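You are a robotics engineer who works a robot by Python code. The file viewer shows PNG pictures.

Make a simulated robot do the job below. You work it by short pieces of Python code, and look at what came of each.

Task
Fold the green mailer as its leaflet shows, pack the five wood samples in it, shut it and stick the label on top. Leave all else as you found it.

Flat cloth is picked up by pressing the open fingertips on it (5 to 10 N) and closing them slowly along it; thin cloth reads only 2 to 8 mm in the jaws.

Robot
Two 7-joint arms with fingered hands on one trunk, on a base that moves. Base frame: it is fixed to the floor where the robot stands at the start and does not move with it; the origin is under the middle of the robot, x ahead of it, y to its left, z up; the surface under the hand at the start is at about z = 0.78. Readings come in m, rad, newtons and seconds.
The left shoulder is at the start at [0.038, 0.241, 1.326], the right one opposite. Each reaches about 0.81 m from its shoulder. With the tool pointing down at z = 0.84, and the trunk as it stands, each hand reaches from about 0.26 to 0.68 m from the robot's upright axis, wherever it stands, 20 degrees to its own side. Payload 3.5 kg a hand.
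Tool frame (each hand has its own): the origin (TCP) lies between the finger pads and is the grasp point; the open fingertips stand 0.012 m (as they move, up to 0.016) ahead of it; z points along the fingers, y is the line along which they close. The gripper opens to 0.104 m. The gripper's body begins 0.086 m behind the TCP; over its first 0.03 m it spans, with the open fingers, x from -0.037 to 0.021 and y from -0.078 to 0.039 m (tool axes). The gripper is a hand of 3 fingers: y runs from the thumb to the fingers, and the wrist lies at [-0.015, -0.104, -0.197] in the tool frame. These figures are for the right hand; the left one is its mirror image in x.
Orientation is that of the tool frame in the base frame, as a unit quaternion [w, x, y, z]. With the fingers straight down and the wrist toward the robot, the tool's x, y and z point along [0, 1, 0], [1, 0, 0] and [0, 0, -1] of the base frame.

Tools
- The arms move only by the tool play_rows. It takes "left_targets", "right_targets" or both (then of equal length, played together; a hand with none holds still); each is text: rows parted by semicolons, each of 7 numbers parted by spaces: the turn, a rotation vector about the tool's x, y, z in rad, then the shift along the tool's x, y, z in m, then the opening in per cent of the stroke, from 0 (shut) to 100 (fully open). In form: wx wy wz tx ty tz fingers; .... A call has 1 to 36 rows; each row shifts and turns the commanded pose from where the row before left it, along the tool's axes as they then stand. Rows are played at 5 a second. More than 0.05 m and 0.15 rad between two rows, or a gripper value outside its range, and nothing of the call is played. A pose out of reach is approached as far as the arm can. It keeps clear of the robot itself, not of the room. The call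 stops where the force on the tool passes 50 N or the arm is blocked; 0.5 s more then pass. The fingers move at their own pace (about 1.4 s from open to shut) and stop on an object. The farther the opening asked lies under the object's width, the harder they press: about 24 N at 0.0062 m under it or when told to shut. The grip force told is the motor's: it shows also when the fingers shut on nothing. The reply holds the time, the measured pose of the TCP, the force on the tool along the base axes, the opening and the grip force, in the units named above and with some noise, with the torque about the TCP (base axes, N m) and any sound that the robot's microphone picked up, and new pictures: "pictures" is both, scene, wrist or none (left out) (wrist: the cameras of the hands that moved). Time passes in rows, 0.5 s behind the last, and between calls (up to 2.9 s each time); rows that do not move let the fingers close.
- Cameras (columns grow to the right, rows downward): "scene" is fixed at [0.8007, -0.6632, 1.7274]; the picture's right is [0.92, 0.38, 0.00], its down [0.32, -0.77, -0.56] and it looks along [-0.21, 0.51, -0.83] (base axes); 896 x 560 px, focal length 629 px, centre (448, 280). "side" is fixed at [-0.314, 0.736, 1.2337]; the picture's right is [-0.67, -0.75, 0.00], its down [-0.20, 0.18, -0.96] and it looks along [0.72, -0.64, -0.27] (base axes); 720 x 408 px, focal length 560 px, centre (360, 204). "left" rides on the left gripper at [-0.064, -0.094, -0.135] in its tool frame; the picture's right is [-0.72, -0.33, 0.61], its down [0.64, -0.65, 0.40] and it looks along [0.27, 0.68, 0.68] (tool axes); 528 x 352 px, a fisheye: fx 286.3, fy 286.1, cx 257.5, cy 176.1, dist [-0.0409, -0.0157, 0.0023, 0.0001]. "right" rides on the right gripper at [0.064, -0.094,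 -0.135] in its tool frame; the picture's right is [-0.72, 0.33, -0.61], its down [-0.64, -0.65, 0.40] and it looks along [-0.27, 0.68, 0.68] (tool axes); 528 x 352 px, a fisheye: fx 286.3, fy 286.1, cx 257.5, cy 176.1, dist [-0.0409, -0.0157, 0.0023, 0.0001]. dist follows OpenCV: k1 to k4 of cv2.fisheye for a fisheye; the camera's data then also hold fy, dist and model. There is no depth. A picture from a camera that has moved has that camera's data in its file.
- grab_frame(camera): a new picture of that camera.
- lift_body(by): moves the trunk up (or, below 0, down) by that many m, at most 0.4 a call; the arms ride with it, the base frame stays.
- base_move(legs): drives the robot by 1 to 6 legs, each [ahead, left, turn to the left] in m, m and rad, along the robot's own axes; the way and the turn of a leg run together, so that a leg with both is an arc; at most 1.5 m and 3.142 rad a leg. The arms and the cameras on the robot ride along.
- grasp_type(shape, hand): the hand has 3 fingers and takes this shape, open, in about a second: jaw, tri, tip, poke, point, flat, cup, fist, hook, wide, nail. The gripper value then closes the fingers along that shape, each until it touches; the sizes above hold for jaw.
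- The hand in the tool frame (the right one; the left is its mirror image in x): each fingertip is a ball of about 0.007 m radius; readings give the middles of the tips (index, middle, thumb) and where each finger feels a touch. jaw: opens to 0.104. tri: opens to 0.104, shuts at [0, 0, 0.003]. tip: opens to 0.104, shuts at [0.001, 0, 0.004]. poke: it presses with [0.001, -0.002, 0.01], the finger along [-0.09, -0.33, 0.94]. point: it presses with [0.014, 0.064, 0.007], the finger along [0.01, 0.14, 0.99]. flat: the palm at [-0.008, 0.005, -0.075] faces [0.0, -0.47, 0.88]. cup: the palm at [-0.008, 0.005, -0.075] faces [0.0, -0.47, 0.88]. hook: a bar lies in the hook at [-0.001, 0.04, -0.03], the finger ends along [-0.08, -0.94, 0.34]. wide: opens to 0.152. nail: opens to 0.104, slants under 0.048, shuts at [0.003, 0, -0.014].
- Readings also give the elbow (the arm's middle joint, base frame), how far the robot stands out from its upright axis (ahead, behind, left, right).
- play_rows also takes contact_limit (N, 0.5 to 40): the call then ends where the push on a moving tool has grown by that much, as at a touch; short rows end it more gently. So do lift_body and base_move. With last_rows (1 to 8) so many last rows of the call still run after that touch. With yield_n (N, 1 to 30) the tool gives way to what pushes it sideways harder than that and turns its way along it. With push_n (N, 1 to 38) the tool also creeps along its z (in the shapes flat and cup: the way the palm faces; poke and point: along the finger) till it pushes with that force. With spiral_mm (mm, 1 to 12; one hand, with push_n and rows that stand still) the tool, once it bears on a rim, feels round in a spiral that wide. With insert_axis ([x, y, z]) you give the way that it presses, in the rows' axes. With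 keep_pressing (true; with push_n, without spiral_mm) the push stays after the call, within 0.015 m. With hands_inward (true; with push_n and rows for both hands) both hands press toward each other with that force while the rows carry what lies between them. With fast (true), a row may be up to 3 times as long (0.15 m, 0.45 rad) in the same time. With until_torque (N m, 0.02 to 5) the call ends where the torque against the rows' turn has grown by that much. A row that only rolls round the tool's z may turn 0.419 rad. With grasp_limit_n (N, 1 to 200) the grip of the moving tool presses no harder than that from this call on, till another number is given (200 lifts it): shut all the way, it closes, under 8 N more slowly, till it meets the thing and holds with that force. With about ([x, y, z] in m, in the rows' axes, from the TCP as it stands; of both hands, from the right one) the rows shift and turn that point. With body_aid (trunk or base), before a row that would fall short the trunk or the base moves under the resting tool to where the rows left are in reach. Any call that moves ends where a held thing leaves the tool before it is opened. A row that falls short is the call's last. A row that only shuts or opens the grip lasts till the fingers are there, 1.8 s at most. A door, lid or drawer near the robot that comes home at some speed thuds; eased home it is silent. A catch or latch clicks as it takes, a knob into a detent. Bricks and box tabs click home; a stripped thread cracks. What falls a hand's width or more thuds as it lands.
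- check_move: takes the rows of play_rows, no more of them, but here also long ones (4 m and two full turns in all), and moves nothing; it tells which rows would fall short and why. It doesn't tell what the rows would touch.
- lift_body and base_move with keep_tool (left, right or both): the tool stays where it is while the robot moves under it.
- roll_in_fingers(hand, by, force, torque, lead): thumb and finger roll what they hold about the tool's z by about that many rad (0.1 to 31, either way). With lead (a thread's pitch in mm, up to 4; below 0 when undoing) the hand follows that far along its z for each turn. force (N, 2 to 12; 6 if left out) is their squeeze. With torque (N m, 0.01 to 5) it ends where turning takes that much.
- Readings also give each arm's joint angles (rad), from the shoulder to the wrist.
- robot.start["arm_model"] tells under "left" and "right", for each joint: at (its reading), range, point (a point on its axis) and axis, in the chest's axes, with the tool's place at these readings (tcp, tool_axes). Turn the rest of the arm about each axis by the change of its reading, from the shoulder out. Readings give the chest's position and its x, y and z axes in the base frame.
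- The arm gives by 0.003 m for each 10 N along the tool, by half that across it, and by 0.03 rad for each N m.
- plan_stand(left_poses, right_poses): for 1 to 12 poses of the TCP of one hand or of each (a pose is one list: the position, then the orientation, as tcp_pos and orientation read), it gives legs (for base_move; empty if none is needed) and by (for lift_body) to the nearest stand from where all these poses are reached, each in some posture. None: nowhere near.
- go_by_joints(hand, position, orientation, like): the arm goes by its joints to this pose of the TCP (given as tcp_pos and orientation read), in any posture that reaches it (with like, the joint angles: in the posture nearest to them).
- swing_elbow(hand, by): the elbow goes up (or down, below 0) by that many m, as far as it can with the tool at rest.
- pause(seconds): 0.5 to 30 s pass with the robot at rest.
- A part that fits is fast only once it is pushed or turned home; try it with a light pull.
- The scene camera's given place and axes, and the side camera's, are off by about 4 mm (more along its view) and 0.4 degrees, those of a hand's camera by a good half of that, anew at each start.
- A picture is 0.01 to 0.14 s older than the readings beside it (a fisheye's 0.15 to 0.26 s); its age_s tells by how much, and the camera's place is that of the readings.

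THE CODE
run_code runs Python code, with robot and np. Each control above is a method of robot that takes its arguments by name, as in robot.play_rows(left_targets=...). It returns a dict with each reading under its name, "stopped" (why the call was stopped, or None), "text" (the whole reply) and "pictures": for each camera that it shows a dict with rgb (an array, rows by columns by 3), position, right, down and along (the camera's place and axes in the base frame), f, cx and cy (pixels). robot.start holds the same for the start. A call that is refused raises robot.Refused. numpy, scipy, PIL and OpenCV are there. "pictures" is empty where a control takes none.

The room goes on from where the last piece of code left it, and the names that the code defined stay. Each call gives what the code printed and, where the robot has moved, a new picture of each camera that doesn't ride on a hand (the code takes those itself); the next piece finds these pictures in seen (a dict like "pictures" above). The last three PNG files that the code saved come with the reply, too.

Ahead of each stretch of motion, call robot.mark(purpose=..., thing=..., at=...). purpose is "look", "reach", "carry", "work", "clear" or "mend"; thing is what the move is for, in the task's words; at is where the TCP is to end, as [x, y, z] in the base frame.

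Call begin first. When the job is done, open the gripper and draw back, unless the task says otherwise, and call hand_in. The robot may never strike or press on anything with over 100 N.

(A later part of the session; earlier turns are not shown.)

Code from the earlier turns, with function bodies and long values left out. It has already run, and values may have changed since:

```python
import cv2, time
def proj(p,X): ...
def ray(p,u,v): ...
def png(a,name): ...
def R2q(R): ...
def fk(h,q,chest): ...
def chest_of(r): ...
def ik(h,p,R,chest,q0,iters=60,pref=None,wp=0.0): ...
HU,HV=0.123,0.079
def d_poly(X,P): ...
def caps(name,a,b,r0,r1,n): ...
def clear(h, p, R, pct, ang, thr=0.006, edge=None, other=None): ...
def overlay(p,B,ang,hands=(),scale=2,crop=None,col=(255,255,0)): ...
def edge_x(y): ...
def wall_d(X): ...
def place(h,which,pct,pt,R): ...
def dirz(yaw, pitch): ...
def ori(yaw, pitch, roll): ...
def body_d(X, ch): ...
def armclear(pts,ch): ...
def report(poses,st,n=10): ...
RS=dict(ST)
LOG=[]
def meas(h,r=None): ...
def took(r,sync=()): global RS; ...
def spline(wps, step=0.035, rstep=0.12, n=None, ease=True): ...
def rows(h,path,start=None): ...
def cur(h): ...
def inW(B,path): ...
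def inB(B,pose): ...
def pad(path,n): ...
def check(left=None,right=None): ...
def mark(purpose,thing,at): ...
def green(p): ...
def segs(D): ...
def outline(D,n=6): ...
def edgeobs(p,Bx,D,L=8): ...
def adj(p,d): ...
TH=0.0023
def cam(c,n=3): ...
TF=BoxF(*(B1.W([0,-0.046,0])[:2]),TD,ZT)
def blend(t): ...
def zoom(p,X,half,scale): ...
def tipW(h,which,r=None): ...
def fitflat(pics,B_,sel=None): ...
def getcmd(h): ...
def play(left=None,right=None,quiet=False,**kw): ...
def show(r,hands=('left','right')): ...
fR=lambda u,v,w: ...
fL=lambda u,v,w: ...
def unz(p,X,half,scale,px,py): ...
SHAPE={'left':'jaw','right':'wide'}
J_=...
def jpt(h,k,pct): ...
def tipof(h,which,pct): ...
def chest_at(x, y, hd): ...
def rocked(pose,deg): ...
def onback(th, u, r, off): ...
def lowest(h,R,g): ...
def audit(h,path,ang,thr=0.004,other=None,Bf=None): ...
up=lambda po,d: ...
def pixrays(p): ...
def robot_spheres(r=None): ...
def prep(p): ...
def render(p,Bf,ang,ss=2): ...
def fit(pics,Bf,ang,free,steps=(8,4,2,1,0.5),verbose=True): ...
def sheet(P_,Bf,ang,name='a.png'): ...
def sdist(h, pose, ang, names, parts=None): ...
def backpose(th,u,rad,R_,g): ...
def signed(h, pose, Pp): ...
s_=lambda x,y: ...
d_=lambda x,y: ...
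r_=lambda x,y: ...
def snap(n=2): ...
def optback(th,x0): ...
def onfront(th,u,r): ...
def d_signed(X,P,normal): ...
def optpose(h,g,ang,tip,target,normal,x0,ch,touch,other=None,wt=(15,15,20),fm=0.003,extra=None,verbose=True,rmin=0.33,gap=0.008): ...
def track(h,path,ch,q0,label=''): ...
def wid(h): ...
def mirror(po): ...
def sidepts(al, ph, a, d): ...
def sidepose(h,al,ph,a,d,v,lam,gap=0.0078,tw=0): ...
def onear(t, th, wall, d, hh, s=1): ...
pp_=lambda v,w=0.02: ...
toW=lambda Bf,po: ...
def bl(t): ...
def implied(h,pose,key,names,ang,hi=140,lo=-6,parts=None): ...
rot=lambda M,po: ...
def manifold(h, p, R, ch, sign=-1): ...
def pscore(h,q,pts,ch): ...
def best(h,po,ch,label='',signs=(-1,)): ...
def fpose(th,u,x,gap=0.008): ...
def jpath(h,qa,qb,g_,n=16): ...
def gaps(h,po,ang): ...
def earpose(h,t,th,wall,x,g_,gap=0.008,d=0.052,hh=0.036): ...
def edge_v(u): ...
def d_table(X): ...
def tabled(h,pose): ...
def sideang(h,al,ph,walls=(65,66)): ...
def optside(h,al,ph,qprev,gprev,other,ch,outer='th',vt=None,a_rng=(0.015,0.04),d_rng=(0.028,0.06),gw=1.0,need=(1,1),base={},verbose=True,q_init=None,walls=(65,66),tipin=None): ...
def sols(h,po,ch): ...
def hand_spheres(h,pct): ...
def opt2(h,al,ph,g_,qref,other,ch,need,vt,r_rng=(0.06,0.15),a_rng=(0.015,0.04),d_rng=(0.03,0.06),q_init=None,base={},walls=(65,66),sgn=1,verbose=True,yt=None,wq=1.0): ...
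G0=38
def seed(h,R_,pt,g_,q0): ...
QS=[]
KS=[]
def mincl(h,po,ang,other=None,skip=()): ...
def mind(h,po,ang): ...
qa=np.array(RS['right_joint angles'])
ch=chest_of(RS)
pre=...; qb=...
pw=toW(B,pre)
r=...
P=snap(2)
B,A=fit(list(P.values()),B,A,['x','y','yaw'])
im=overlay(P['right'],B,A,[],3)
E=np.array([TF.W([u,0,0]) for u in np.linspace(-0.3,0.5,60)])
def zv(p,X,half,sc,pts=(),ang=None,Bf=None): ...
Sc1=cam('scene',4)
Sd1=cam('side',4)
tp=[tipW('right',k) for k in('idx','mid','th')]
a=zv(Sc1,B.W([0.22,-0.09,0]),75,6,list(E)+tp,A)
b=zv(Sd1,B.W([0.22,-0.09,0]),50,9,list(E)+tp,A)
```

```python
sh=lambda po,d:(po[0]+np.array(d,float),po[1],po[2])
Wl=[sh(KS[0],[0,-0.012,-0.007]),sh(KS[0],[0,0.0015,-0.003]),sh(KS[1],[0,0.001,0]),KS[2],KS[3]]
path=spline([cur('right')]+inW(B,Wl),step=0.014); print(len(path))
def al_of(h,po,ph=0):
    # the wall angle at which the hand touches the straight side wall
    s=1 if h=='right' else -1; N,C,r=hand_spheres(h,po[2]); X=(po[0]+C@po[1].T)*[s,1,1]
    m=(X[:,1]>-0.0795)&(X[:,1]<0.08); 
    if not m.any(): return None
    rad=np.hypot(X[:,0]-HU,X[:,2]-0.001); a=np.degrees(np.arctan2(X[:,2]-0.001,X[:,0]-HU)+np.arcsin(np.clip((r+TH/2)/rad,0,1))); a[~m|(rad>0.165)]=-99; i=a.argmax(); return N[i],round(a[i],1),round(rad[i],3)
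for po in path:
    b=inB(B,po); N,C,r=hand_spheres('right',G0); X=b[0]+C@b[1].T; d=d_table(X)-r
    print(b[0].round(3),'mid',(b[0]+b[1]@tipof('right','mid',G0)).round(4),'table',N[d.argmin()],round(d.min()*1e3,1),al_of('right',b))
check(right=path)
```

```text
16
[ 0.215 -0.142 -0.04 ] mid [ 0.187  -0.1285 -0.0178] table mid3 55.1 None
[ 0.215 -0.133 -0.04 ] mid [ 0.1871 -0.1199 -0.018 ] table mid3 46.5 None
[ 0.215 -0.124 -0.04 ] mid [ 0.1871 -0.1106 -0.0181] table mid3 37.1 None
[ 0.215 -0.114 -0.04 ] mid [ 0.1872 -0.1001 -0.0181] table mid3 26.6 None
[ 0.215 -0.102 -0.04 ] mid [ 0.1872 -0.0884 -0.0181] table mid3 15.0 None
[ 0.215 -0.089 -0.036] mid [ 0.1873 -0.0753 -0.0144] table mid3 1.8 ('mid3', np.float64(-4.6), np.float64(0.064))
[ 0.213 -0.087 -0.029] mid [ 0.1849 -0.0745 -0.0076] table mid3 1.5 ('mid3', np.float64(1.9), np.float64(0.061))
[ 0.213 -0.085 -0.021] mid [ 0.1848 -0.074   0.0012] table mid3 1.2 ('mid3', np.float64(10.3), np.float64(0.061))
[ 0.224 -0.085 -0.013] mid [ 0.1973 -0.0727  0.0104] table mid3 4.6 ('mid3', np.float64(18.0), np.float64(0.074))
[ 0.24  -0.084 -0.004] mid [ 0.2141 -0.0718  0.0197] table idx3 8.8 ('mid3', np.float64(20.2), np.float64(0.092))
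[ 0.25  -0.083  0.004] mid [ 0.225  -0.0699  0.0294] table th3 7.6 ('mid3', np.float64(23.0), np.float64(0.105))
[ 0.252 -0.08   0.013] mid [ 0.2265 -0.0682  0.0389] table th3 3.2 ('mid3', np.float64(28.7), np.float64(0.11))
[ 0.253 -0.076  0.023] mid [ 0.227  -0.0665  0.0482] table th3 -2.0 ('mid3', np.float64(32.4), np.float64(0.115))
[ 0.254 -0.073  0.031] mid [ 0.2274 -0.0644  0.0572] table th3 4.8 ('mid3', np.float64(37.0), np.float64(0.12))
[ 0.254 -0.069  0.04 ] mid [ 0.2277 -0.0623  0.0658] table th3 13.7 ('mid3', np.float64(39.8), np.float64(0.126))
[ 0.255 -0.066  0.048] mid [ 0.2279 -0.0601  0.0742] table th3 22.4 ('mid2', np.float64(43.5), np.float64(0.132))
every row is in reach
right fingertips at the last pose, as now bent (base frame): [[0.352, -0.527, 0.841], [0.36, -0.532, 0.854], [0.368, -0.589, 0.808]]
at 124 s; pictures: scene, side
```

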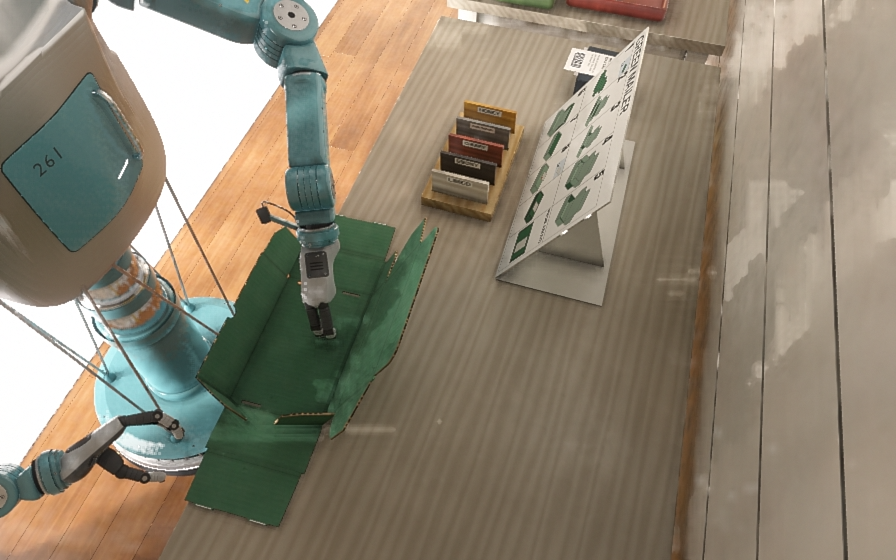

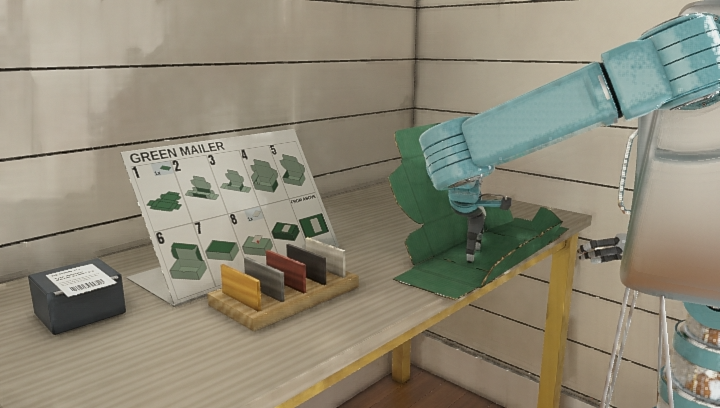

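```python
def tipk(which,pt,o,g_=None,h='right'):
    g_=G0 if g_ is None else g_; R_=ori(*o); po=(place('right',which,g_,pt,R_),R_,g_); return po if h=='right' else mirror(po)
def pol(al,r_,v,gap=0.0078):
    a=np.radians(al); return [HU+r_*np.cos(a)+gap*np.sin(a),v,0.001+r_*np.sin(a)-gap*np.cos(a)]
Wa=[tipk('mid',[0.187,-0.0755,-0.015],(-8,28,-60))]
Wb=[tipk('mid',[0.187,-0.0745,-0.004],(-8,28,-59)),tipk('mid',pol(16,0.066,-0.0725),(-7,29,-57)),tipk('mid',pol(25,0.08,-0.067),(-6,30,-54)),tipk('mid',pol(35,0.105,-0.061),(-8,30,-50)),tipk('mid',pol(46,0.118,-0.054),(-18,29,-46))]
p1=spline([cur('right')]+inW(B,Wa),step=0.02); p2=spline([p1[-1]]+inW(B,Wb),step=0.014); path=p1+[p1[-1]]+p2; print(len(path))
for po in path:
    b=inB(B,po); N,C,r=hand_spheres('right',G0); X=b[0]+C@b[1].T; d=d_table(X)-r
    print(b[0].round(3),'mid',(b[0]+b[1]@tipof('right','mid',G0)).round(4),'table',N[d.argmin()],round(d.min()*1e3,1),al_of('right',b))
check(right=path); track('right',path,ch,RS['right_joint angles'])
```

```text
14
[ 0.215 -0.138 -0.039] mid [ 0.1869 -0.1243 -0.0171] table mid3 50.8 None
[ 0.215 -0.119 -0.038] mid [ 0.187  -0.1061 -0.0163] table mid3 32.6 None
[ 0.215 -0.101 -0.038] mid [ 0.187  -0.0879 -0.0155] table mid3 14.4 None
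[ 0.215 -0.088 -0.037] mid [ 0.187  -0.0755 -0.015 ] table mid3 2.0 ('mid3', np.float64(-5.1), np.float64(0.064))
[ 0.215 -0.088 -0.037] mid [ 0.187  -0.0755 -0.015 ] table mid3 2.0 ('mid3', np.float64(-5.1), np.float64(0.064))
[ 0.214 -0.088 -0.029] mid [ 0.1869 -0.0747 -0.0067] table mid3 1.2 ('mid3', np.float64(2.4), np.float64(0.063))
[ 0.214 -0.087 -0.02 ] mid [ 0.1876 -0.0736  0.0032] table mid3 0.2 ('mid3', np.float64(11.4), np.float64(0.063))
[ 0.215 -0.087 -0.009] mid [ 0.1895 -0.0718  0.0147] table idx3 7.6 ('mid3', np.float64(23.6), np.float64(0.066))
[ 0.223 -0.083  0.003] mid [ 0.1981 -0.0673  0.0267] table idx3 10.3 ('mid3', np.float64(31.7), np.float64(0.078))
[ 0.23  -0.081  0.015] mid [ 0.2067 -0.0646  0.0397] table th3 10.1 ('mid3', np.float64(37.8), np.float64(0.093))
[ 0.236 -0.078  0.027] mid [ 0.213  -0.0618  0.0522] table th3 7.5 ('mid2', np.float64(43.1), np.float64(0.106))
[ 0.237 -0.074  0.038] mid [ 0.2135 -0.0592  0.0633] table th3 9.9 ('mid2', np.float64(47.8), np.float64(0.117))
[ 0.236 -0.071  0.046] mid [ 0.2126 -0.0566  0.0725] table th3 16.5 ('mid2', np.float64(50.5), np.float64(0.124))
[ 0.234 -0.067  0.054] mid [ 0.2106 -0.054   0.0805] table th3 23.4 ('mid2', np.float64(53.8), np.float64(0.132))
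every row is in reach
right fingertips at the last pose, as now bent (base frame): [[0.353, -0.507, 0.85], [0.363, -0.513, 0.86], [0.357, -0.567, 0.81]]
 err 0.000 margin 0.71 wall 0.22 body 0.17 elbow z 0.96 q [-0.27  0.47  0.27  1.61 -0.92  1.03  0.64]
at 124 s; pictures: scene, side
```

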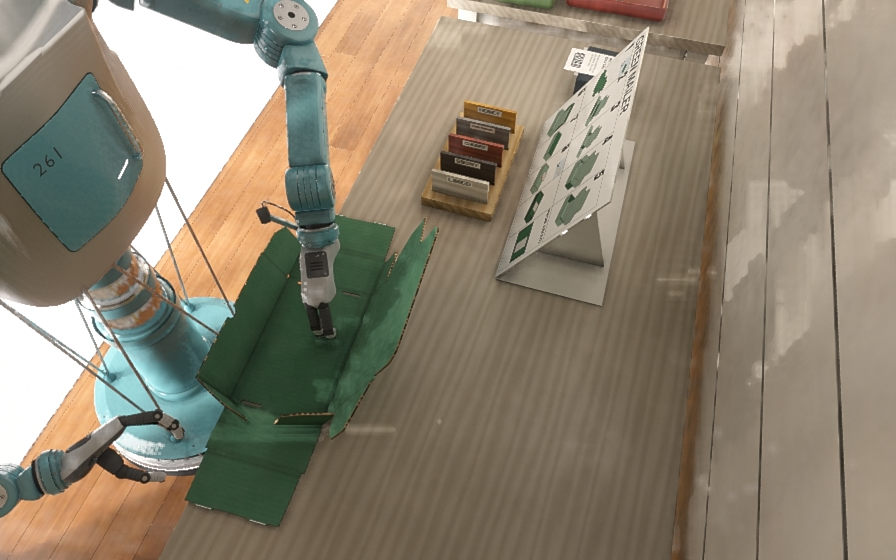

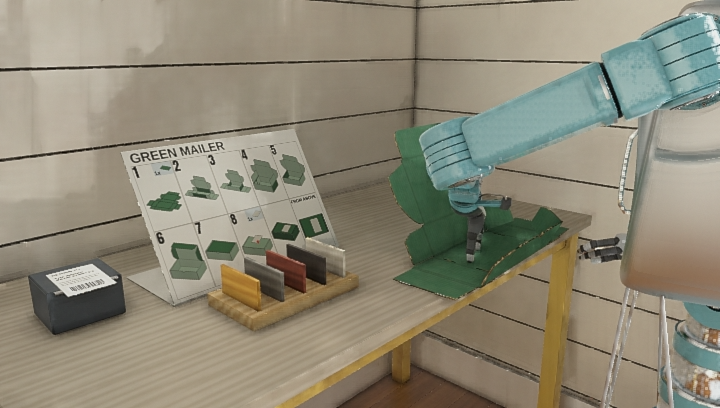

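```python
mark('reach','green mailer (right side wall)',p1[-1][0])
r=play(right=p1)
if not r['stopped'] and np.linalg.norm(r['right_wrist_force'])<12:
    p2=spline([cur('right')]+inW(B,Wb),step=0.011)
    mark('work','green mailer (right side wall)',p2[-1][0])
    r=play(right=p2)
P=snap(1); B,A=fit(list(P.values()),B,dict(A,oR=50,iR=3),['oR','iR','eFR','eBR','x','y','yaw']); sheet(P,B,A)
```

```text
t 125.5 stopped: None
  left p [ 0.3957 -0.2347  0.7943] dcmd mm [ 1.9 -3.5 12.2] drot [-0.001 -0.001  0.002] F [0.7, -0.5, 20.5] T [0.42, 0.24, 0.01] w 0.0576 0.9
     q [1.218, 0.375, -1.653, 1.461, 1.126, -0.632, 0.037] elbow [0.205, 0.0806, 1.0807] wall 0.93
  right p [ 0.3305 -0.5232  0.7431] dcmd mm [ 0.5 -0.8  0.7] drot [ 0.002  0.001 -0.003] F [-2.0, -0.3, 0.1] T [-0.03, 0.0, 0.06] w 0.0572 0.0
     q [-0.288, 0.476, 0.035, 1.431, -0.74, 0.88, 0.115] elbow [-0.0594, -0.6535, 0.961] wall 0.23
  * left_touch : [None, [0.0093, 0.0351, 0.0125], [-0.0028, -0.0406, 0.0111]]
     rel [None, array([-1.7, -0.2,  8.4]), array([-4. , -3.4,  8.3])]
  * right_touch : [None, [-0.0169, 0.0505, -0.0047], None]
     rel [None, array([-6.9, 14.5, -8.3]), None]
t 128.5 stopped: None
  left p [ 0.3976 -0.2335  0.7958] dcmd mm [ 3.8 -2.3 13.7] drot [-0.    -0.003  0.004] F [3.5, -1.6, 21.1] T [0.38, 0.21, 0.05] w 0.0576 0.5
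     q [1.218, 0.375, -1.653, 1.459, 1.124, -0.63, 0.038] elbow [0.205, 0.0806, 1.0807] wall 0.93
  right p [ 0.3544 -0.5385  0.8336] dcmd mm [0.6 0.1 0.1] drot [-0.003  0.001  0.   ] F [0.6, -0.1, 0.1] T [0.0, 0.03, -0.01] w 0.0575 0.1
     q [-0.314, 0.679, 0.075, 1.62, -0.6, 0.864, 0.447] elbow [-0.0443, -0.7024, 0.9925] wall 0.18
  * left_touch : [None, [0.0079, 0.0361, 0.0121], [-0.0036, -0.0406, 0.0105]]
     rel [None, array([-3.1, -1.6,  7.9]), array([-3.4, -4.7,  7.1])]
fit [ 0.3963 -0.299 ] 11.15 shift mm 2.25 7.5 {'B': 64, 'wR': 6, 'F': 65, 'eFR': 62.0, 'eBR': 82.5, 'oR': 5, 'iR': -0.5} cost 3928
at 128 s; pictures: scene, side, a.png
```

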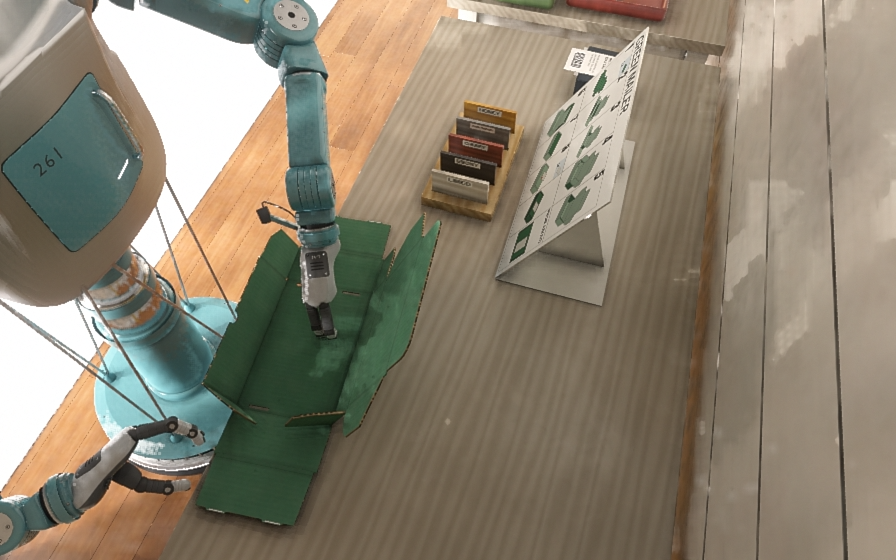

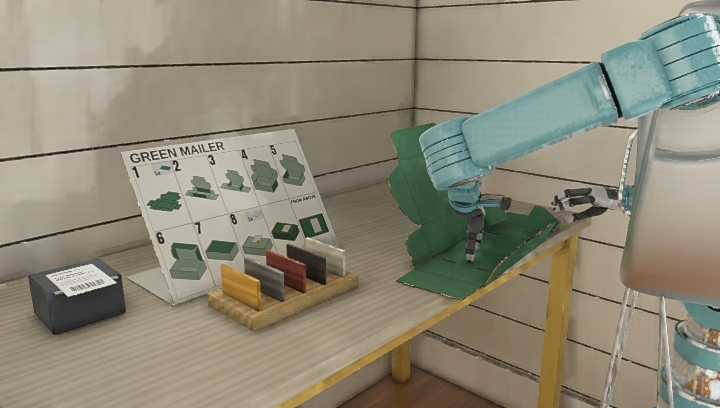

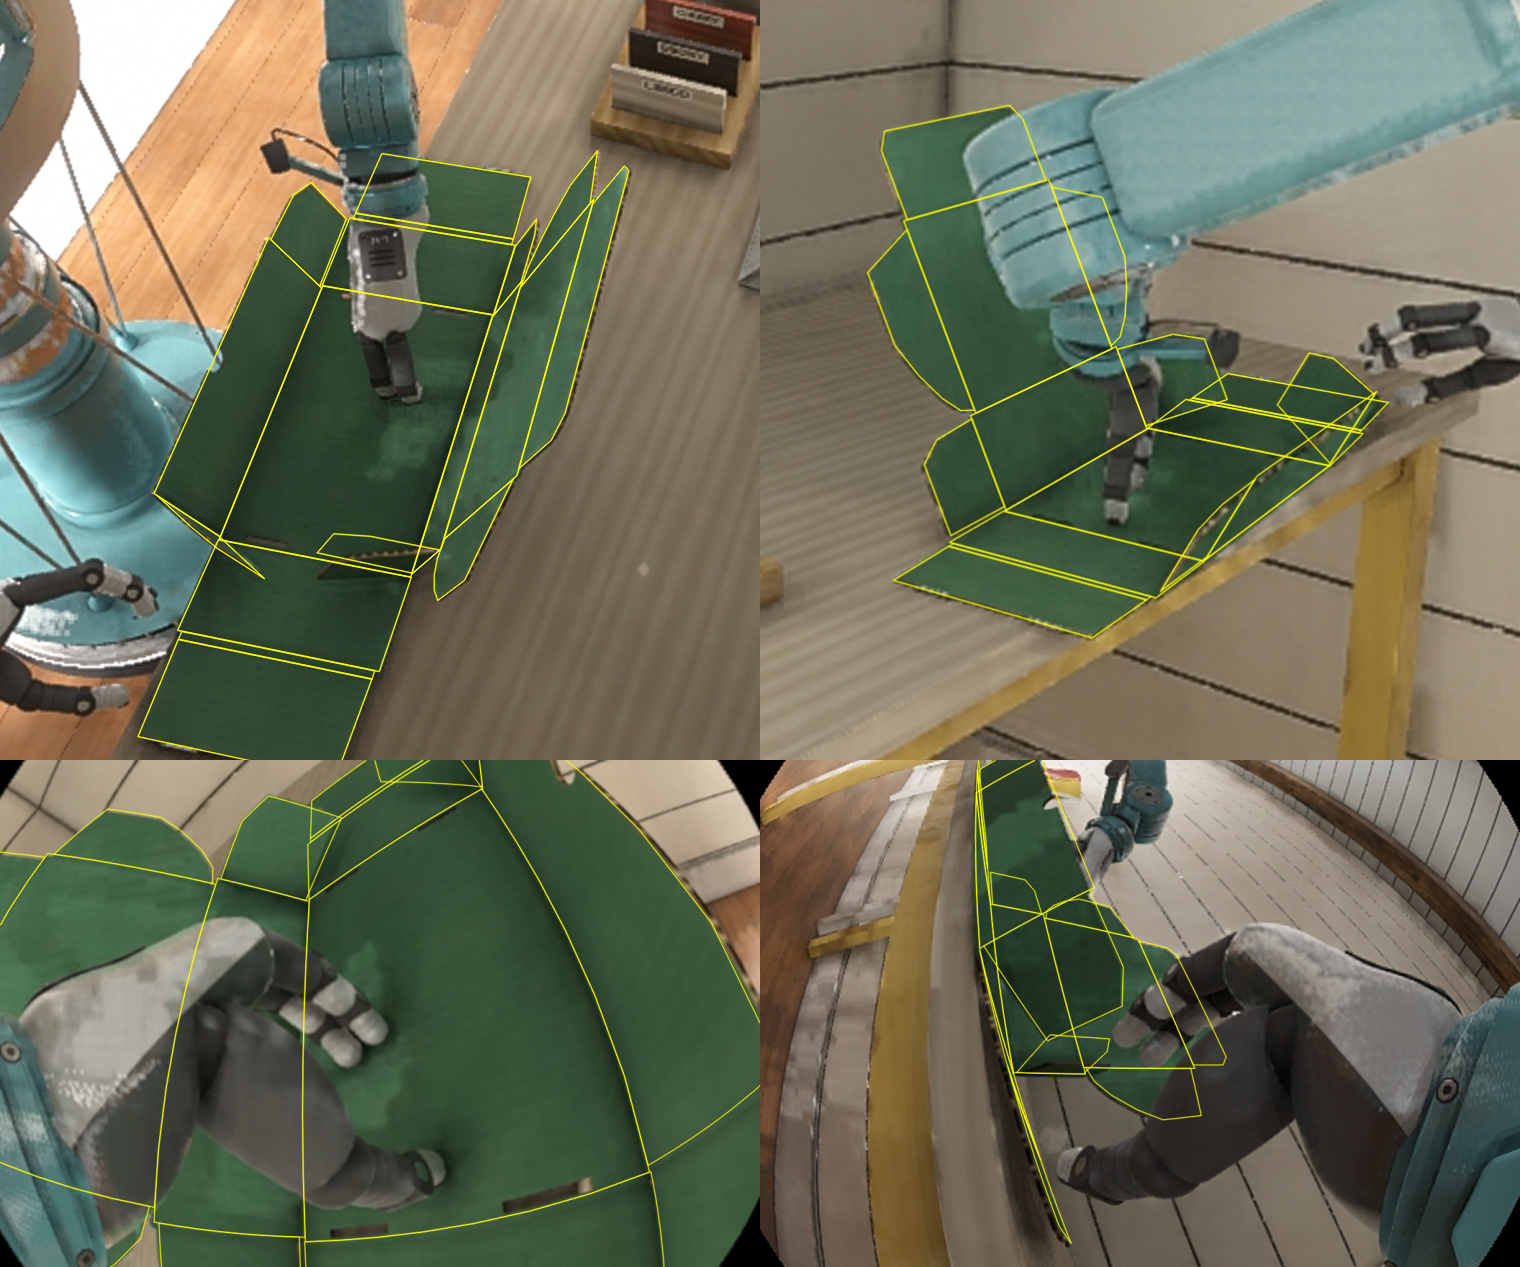

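```python
P=snap(4); A['eBR']=70
B,A=fit(list(P.values()),B,A,['oR','iR','eFR','eBR','x','y','yaw','B','F'],steps=(2,1,0.5))
pm,Rm=meas('right'); hs=[('right',pm,Rm,G0)]
def zv2(p,X,half,sc,hands=(),ang=None,pts=()):
    u,v=proj(p,X).astype(int); H,W_=p['rgb'].shape[:2]; u=int(np.clip(u,half,W_-half)); v=int(np.clip(v,half,H-half))
    im=overlay(p,B,ang,hands,sc,(u-half,v-half,u+half,v+half))
    for x in pts:
        a,b=proj(p,x); cv2.circle(im,(int((a-u+half+.5)*sc),int((b-v+half+.5)*sc)),3,(255,0,0),-1)
    return im
J=[pm+Rm@jpt('right',k,G0) for k in ['iP','iD','idx','mP','mD','mid','tm','tI','th']]
c=pm+Rm@[0,0,-0.03]
a=zv2(P['scene'],c,50,9,(),None,J); b=zv2(P['side'],c,45,10,(),None,J)
png(np.concatenate([a,b],1),'a.png')
im=overlay(P['right'],B,A,[],3)
for x in J:
    u,v=proj(P['right'],x); cv2.circle(im,(int((u+.5)*3),int((v+.5)*3)),4,(255,0,0),-1)
png(im,'b.png'); print(J_); print(RS['right_fingertips'])
```

```text
fit [ 0.3961 -0.299 ] 11.15 shift mm 0.0 -0.25 {'B': 64, 'wR': 6, 'F': 65.5, 'eFR': 61.5, 'eBR': 82.5, 'oR': 5, 'iR': -0.5} cost 3858
{'iP': [(0.012, 0.026, -0.04), (0.014, 0.043, -0.042), (0.012, 0.062, -0.052)], 'iD': [(0.009, 0.018, -0.015), (0.011, 0.052, -0.017), (0.01, 0.075, -0.03)], 'idx': [(0.006, 0.007, 0.004), (0.0063, 0.058, 0.0025), (0.0056, 0.082, -0.0135)], 'mP': [(-0.011, 0.038, -0.038), (-0.009, 0.062, -0.044), (-0.007, 0.075, -0.056)], 'mD': [(-0.011, 0.023, -0.014), (-0.008, 0.064, -0.017), (-0.008, 0.083, -0.03)], 'mid': [(-0.011, 0.007, 0.004), (-0.011, 0.059, 0.0043), (-0.011, 0.082, -0.0116)], 'tm': [(0.005, -0.032, -0.052), (0.005, -0.047, -0.054), (0.005, -0.049, -0.052)], 'tI': [(0.004, -0.021, -0.021), (0.006, -0.056, -0.022), (0.008, -0.066, -0.027)], 'th': [(0, -0.008, 0.003), (0, -0.0585, 0.002), (0.001, -0.083, -0.014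)]}
[[0.0058, 0.0349, 0.0035], [-0.0108, 0.0359, 0.0045], [-0.0008, -0.0371, 0.0034]]
at 128 s; pictures: a.png, b.png
```

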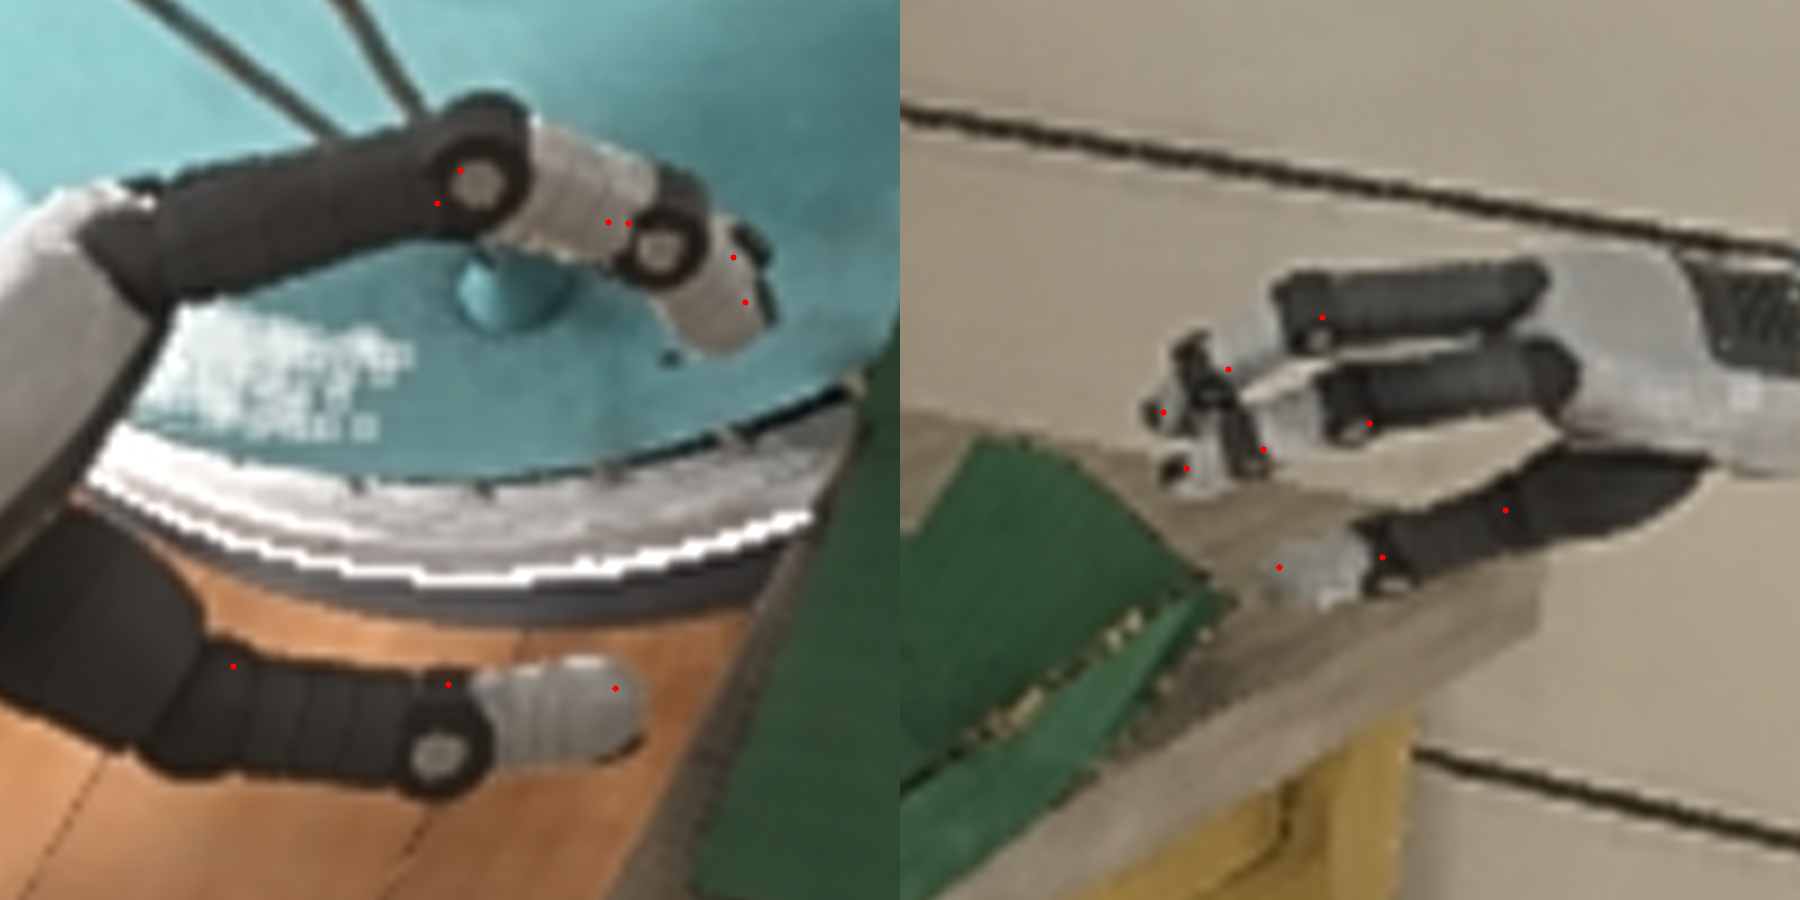

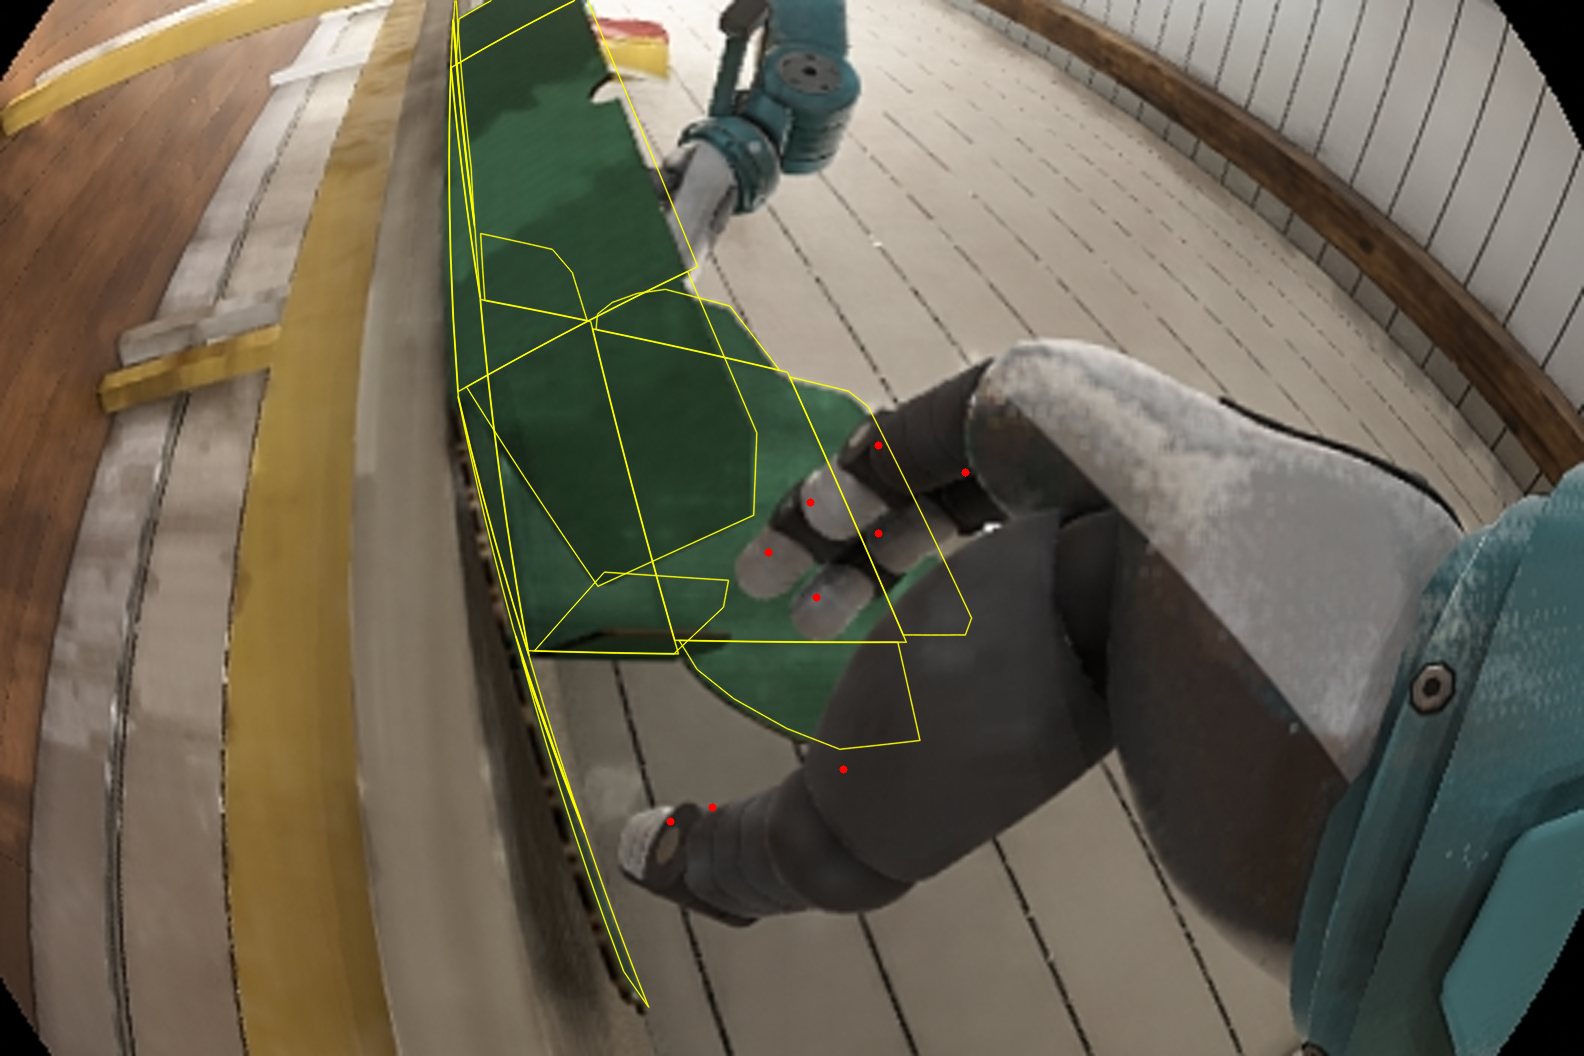

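```python
def unz(p,X,half,sc,a,b):
    u,v=proj(p,X).astype(int); H,W_=p['rgb'].shape[:2]; u=int(np.clip(u,half,W_-half)); v=int(np.clip(v,half,H-half))
    return ((a+.5)/sc-.5+u-half,(b+.5)/sc-.5+v-half)
def ontoolx(p,uv,x):
    d=Rm.T@np.ravel(ray(p,uv)); o=Rm.T@(p['position']-pm); return o+d*(x-o[0])/d[0]
for nm,ab,x in [('mPIP',(477,185),-0.018),('mDIP',(655,248),-0.017),('mtip',(718,308),-0.011),('tIP',(437,752),-0.004),('ttip',(598,706),0.0),('tMCP',(190,705),0.003)]:
    try: print(nm,ontoolx(P['scene'],unz(P['scene'],c,50,9,*ab),x).round(4))
    except Exception as e: print(e)
for nm,ab,x in [('mPIP',(420,338),-0.003),('iPIP',(457,430),0.019),('mDIP',(305,388),-0.004),('tIP',(495,580),0.010)]:
    try: print(nm,ontoolx(P['side'],unz(P['side'],c,45,10,*ab),x).round(4))
    except Exception as e: print(e)
print('cam in tool',Rm.T@(P['scene']['position']-pm),Rm.T@(P['side']['position']-pm))
a=zv2(P['scene'],B.W([0.24,0,0]),70,6,(),A); b=zv2(P['side'],B.W([0.24,0,0]),60,7,(),A)
png(np.concatenate([a,b],1),'a.png')
```

```text
ray() missing 1 required positional argument: 'v'
ray() missing 1 required positional argument: 'v'
ray() missing 1 required positional argument: 'v'
ray() missing 1 required positional argument: 'v'
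ray() missing 1 required positional argument: 'v'
ray() missing 1 required positional argument: 'v'
ray() missing 1 required positional argument: 'v'
ray() missing 1 required positional argument: 'v'
ray() missing 1 required positional argument: 'v'
ray() missing 1 required positional argument: 'v'
cam in tool [-0.8922  0.4381 -0.1278] [ 0.7644  1.2664 -0.2393]
at 128 s; pictures: a.png
```

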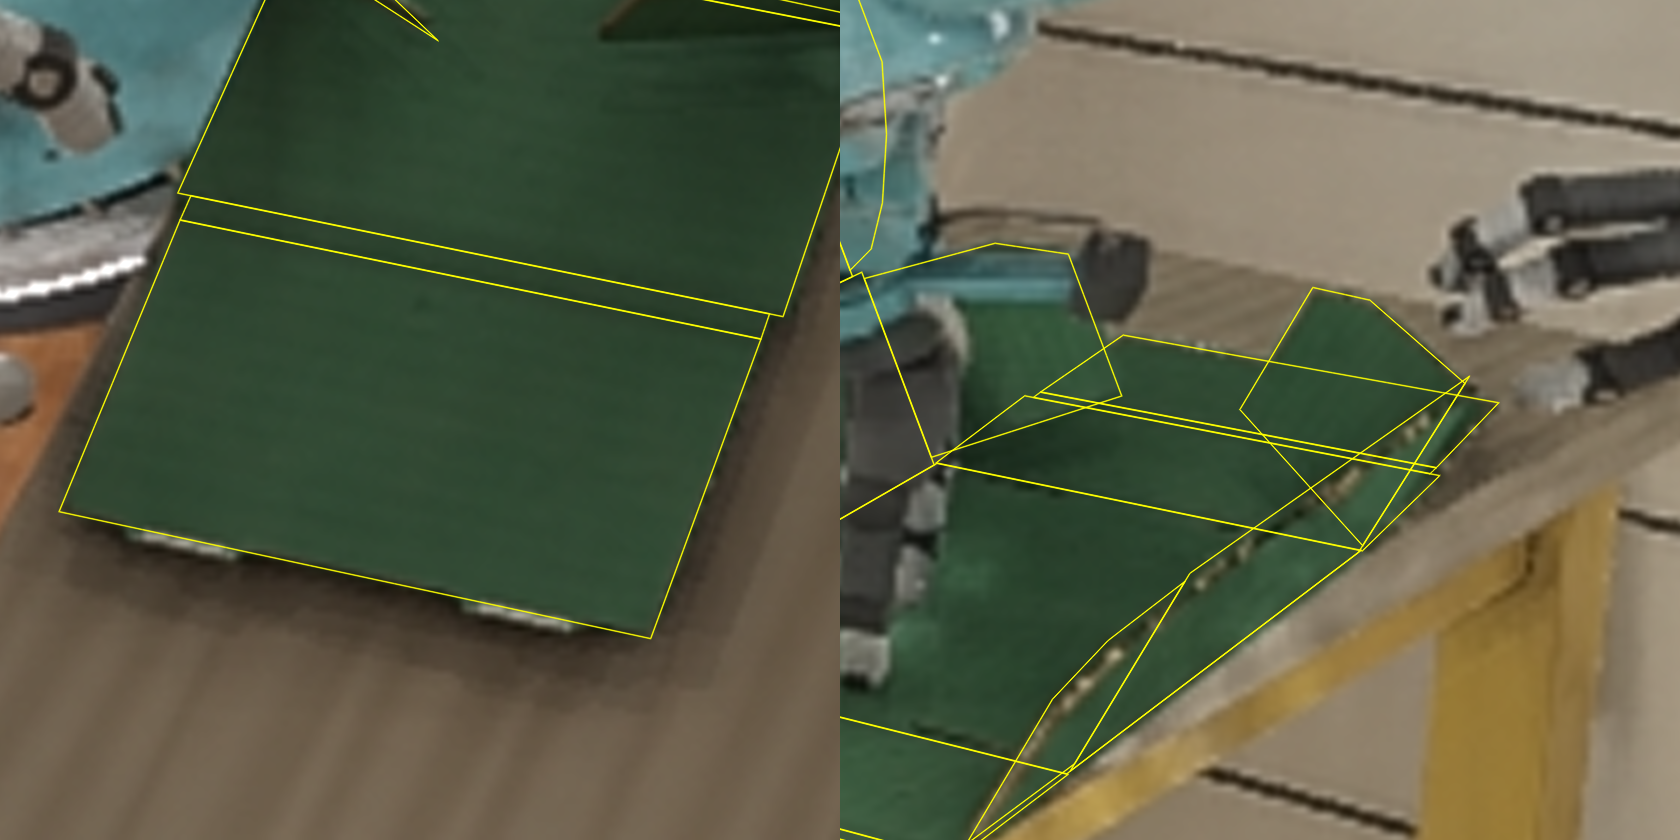

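```python
def ontoolx(p,uv,x):
    d=Rm.T@ray(p,*uv); o=Rm.T@(p['position']-pm); return o+d*(x-o[0])/d[0]
for nm,ab,x in [('mPIP',(477,185),-0.018),('mDIP',(655,248),-0.017),('mtip',(718,308),-0.011),('tIP',(437,752),-0.004),('ttip',(598,706),0.0),('tMCP',(190,705),0.003)]:
    print(nm,ontoolx(P['scene'],unz(P['scene'],c,50,9,*ab),x).round(4))
for nm,ab,x in [('mPIP',(420,338),-0.003),('iPIP',(457,430),0.019),('mDIP',(305,388),-0.004),('tIP',(495,580),0.010)]:
    print(nm,ontoolx(P['side'],unz(P['side'],c,45,10,*ab),x).round(4))
for k in ['iP','iD','idx','mP','mD','mid','tm','tI','th']: print(k,jpt('right',k,38).round(4))
for l in LOG[-6:]: print(l['clock'],l['right_shape'],l['right_fingertips'],l['right_touch'])
print([round(edge_v(u),4) for u in (-0.28,-0.2,-0.12,0,0.12,0.2,0.28)])
```

```text
mPIP [-0.018   0.0529 -0.0393]
mDIP [-0.017   0.0456 -0.0117]
mtip [-0.011   0.0343  0.0005]
tIP [-0.004  -0.0471 -0.0215]
ttip [ 0.     -0.0394  0.0007]
tMCP [ 0.003  -0.0463 -0.0578]
mPIP [-0.003   0.0539 -0.0397]
iPIP [ 0.019   0.0443 -0.0394]
mDIP [-0.004   0.0503 -0.0099]
tIP [ 0.01   -0.0448 -0.0219]
iP [ 0.0131  0.0354 -0.0411]
iD [ 0.0101  0.0369 -0.0161]
idx [0.0062 0.0353 0.0032]
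mP [-0.0099  0.0513 -0.0413]
mD [-0.0093  0.0458 -0.0157]
mid [-0.011   0.0359  0.0042]
tm [ 0.005  -0.0403 -0.0531]
tI [ 0.0051 -0.0404 -0.0216]
th [ 0.     -0.036   0.0024]
113.0 wide [[0.0065, 0.0491, 0.0037], [-0.0114, 0.0483, 0.0039], [0.0004, -0.05, 0.0028]] [[0.0057, 0.0448, 0.0086], None, None]
119.1 wide [[0.0055, 0.0481, 0.0039], [-0.0114, 0.0483, 0.0039], [0.0004, -0.05, 0.0028]] [[0.0105, 0.0521, 0.0102], None, None]
Traceback (most recent call last):
  File "code97", line 9, in <module>
    for l in LOG[-6:]: print(l['clock'],l['right_shape'],l['right_fingertips'],l['right_touch'])
                                                                               ~^^^^^^^^^^^^^^^
KeyError: 'right_touch'
at 128 s; pictures: none, as the robot has not moved
```

```python
JOFF={'mD':(0,0.002,0.006),'mP':(0,0.003,0.003),'iP':(0,0.007,0.002),'iD':(0,0.006,0.005),'tI':(0,-0.004,0.001),'tm':(0,-0.004,-0.002),'th':(-0.0005,-0.001,0.0007)}
def jpt(h,k,pct):
    o=pct/100*(0.152 if SHAPE[h]=='wide' else 0.104); A_=np.array(J_[k]); x=np.array([np.interp(o,[0,0.104,0.152],A_[:,i]) for i in range(3)])
    return x+np.array(JOFF.get(k,(0,0,0)))*np.interp(o,[0,0.03,0.08,0.104],[0.3,1,1,0.3])
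def hand_spheres(h,pct):
    g=lambda k:jpt(h,k,pct); S=[]
    for nm,M,Pp,Dd,T in [('idx',(0.012,0.028,-0.087),g('iP'),g('iD'),g('idx')),('mid',(-0.012,0.034,-0.088),g('mP'),g('mD'),g('mid'))]:
        S+=caps(nm+'1',M,Pp,0.011,0.010,8)+caps(nm+'2',Pp,Dd,0.0095,0.0085,6)+caps(nm+'3',Dd,T,0.0085,0.007,6)+[(nm+'3',T+[0,0.001,0.0055],0.004)]
    S+=caps('th1',(0.003,-0.034,-0.095),g('tm'),0.017,0.014,6)+caps('th2',g('tm'),g('tI'),0.011,0.0095,6)+caps('th3',g('tI'),g('th'),0.009,0.007,6)+[('th3',g('th')+[0,-0.002,0.0045],0.004)]
    for x in (-0.014,0.006): S+=caps('palm',(x,0.026,-0.094),(x,-0.035,-0.112),0.018,0.024,7)
    S+=caps('flange',(-0.015,-0.053,-0.129),(-0.015,-0.075,-0.158),0.037,0.042,3)+[('wrist',np.array([-0.015,-0.104,-0.197]),0.055)]
    S+=[('cam',np.array([0.068,-0.102,-0.143]),0.019)]+caps('cam',(0.06,-0.098,-0.14),(0.02,-0.07,-0.15),0.008,0.008,4)
    C=np.array([s[1] for s in S])
    if h=='left': C=C*[-1,1,1]
    return [s[0] for s in S],C,np.array([s[2] for s in S])
oth=inB(B,meas('left')+(60,)); EDGE=edge_v(0.2); A['eBR']=70
def kin(h,po,q0):
    p,R,_=toW(B,po); q,e,pts=ik(h,p,R,ch,q0,60)
    for k in range(8):
        pp,RR,pts,axs=fk(h,q,ch); nv=np.linalg.svd(np.r_[np.cross(axs,pp-pts).T,axs.T])[2][-1]; b_=(pscore(h,q,pts,ch)-50*e,q,e,pts)
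        for sg in (1,-1):
            q2,e2,pts2=ik(h,p,R,ch,q+sg*0.12*nv,15); sc=pscore(h,q2,pts2,ch)-50*e2
            if sc>b_[0]+0.003: b_=(sc,q2,e2,pts2)
        if b_[1] is q: break
        _,q,e,pts=b_
    return q,e,pts
def rep(h,po,ang,q0,lab=''):
    q,e,pts=kin(h,po,q0)
    print(lab,po[0].round(3),q.round(2),'e %.3f wall %.2f/%.2f body %.2f'%(e,wall_d(pts[3]),wall_d(pts[5]),armclear(pts,ch)),'|',mincl(h,po,ang,oth)); return q
q=np.array(RS['right_joint angles'])
for al,r_,v,o in [(5,0.148,-0.06,(-22,30,-10)),(5,0.148,-0.06,(-15,30,-20)),(25,0.145,-0.055,(-25,28,-5)),(50,0.142,-0.048,(-30,25,3)),(75,0.14,-0.04,(-36,22,12)),(88,0.135,-0.04,(-38,20,17)),(90,0.10,-0.04,(-38,20,17)),(90,0.06,-0.04,(-38,20,15))]:
    po=tipk('th',pol(al,r_,v,0.0082),o); q=rep('right',po,sideang('right',al,0),q,str((al,r_,o))); print('      fingers',(po[0]+po[1]@tipof('right','idx',G0)).round(3),(po[0]+po[1]@tipof('right','mid',G0)).round(3))
```

```text
(5, 0.148, (-22, 30, -10)) [ 0.259 -0.048  0.039] [-0.11  0.48  0.17  1.32 -0.61  0.97  0.88] e 0.000 wall 0.22/0.14 body 0.17 | th3-iR -4 th3-table -2 th3-bR 57
      fingers [ 0.24  -0.035  0.066] [ 0.255 -0.026  0.069]
(5, 0.148, (-15, 30, -20)) [ 0.255 -0.049  0.037] [-0.15  0.45  0.19  1.4  -0.67  0.91  0.77] e 0.000 wall 0.23/0.16 body 0.17 | th3-iR -3 th3-table -2 idx3-bR 52
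      fingers [ 0.233 -0.036  0.063] [ 0.247 -0.028  0.068]
(25, 0.145, (-25, 28, -5)) [ 0.248 -0.043  0.089] [-0.16  0.47  0.23  1.52 -0.66  0.89  1.08] e 0.000 wall 0.23/0.15 body 0.17 | th3-iR -2 th3-table 47 th3-bR 54
      fingers [ 0.232 -0.03   0.118] [ 0.247 -0.021  0.119]
(50, 0.142, (-30, 25, 3)) [ 0.215 -0.036  0.139] [-0.2   0.48  0.2   1.72 -0.64  0.75  1.25] e 0.000 wall 0.22/0.18 body 0.18 | th3-iR 0 th3-bR 50 th3-oR 57
      fingers [ 0.203 -0.023  0.17 ] [ 0.217 -0.014  0.17 ]
(75, 0.14, (-36, 22, 12)) [ 0.167 -0.027  0.169] [-0.18  0.47  0.11  1.84 -0.63  0.61  1.38] e 0.000 wall 0.23/0.23 body 0.17 | th3-iR 0 th3-bR 48 th3-eFR 53
      fingers [ 0.158 -0.013  0.201] [ 0.172 -0.003  0.198]
(88, 0.135, (-38, 20, 17)) [ 0.138 -0.026  0.17 ] [-0.18  0.42  0.05  1.87 -0.63  0.56  1.4 ] e 0.000 wall 0.24/0.26 body 0.15 | th3-iR 0 th3-eFR 43 th3-bR 43
      fingers [ 0.133 -0.012  0.202] [ 0.146 -0.002  0.198]
(90, 0.1, (-38, 20, 17)) [ 0.134 -0.026  0.136] [-0.16  0.35  0.05  1.75 -0.63  0.66  1.32] e 0.000 wall 0.26/0.26 body 0.14 | th3-iR 0 th3-bR 9 th3-eFR 9
      fingers [ 0.128 -0.012  0.168] [ 0.141 -0.002  0.163]
(90, 0.06, (-38, 20, 15)) [ 0.133 -0.027  0.096] [-0.12  0.25  0.1   1.58 -0.71  0.83  1.26] e 0.000 wall 0.29/0.26 body 0.11 | idx3-iR -5 th3-oR 0 th3-eFR 3
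      fingers [ 0.126 -0.013  0.128] [ 0.139 -0.003  0.124]
at 128 s; pictures: none, as the robot has not moved
```

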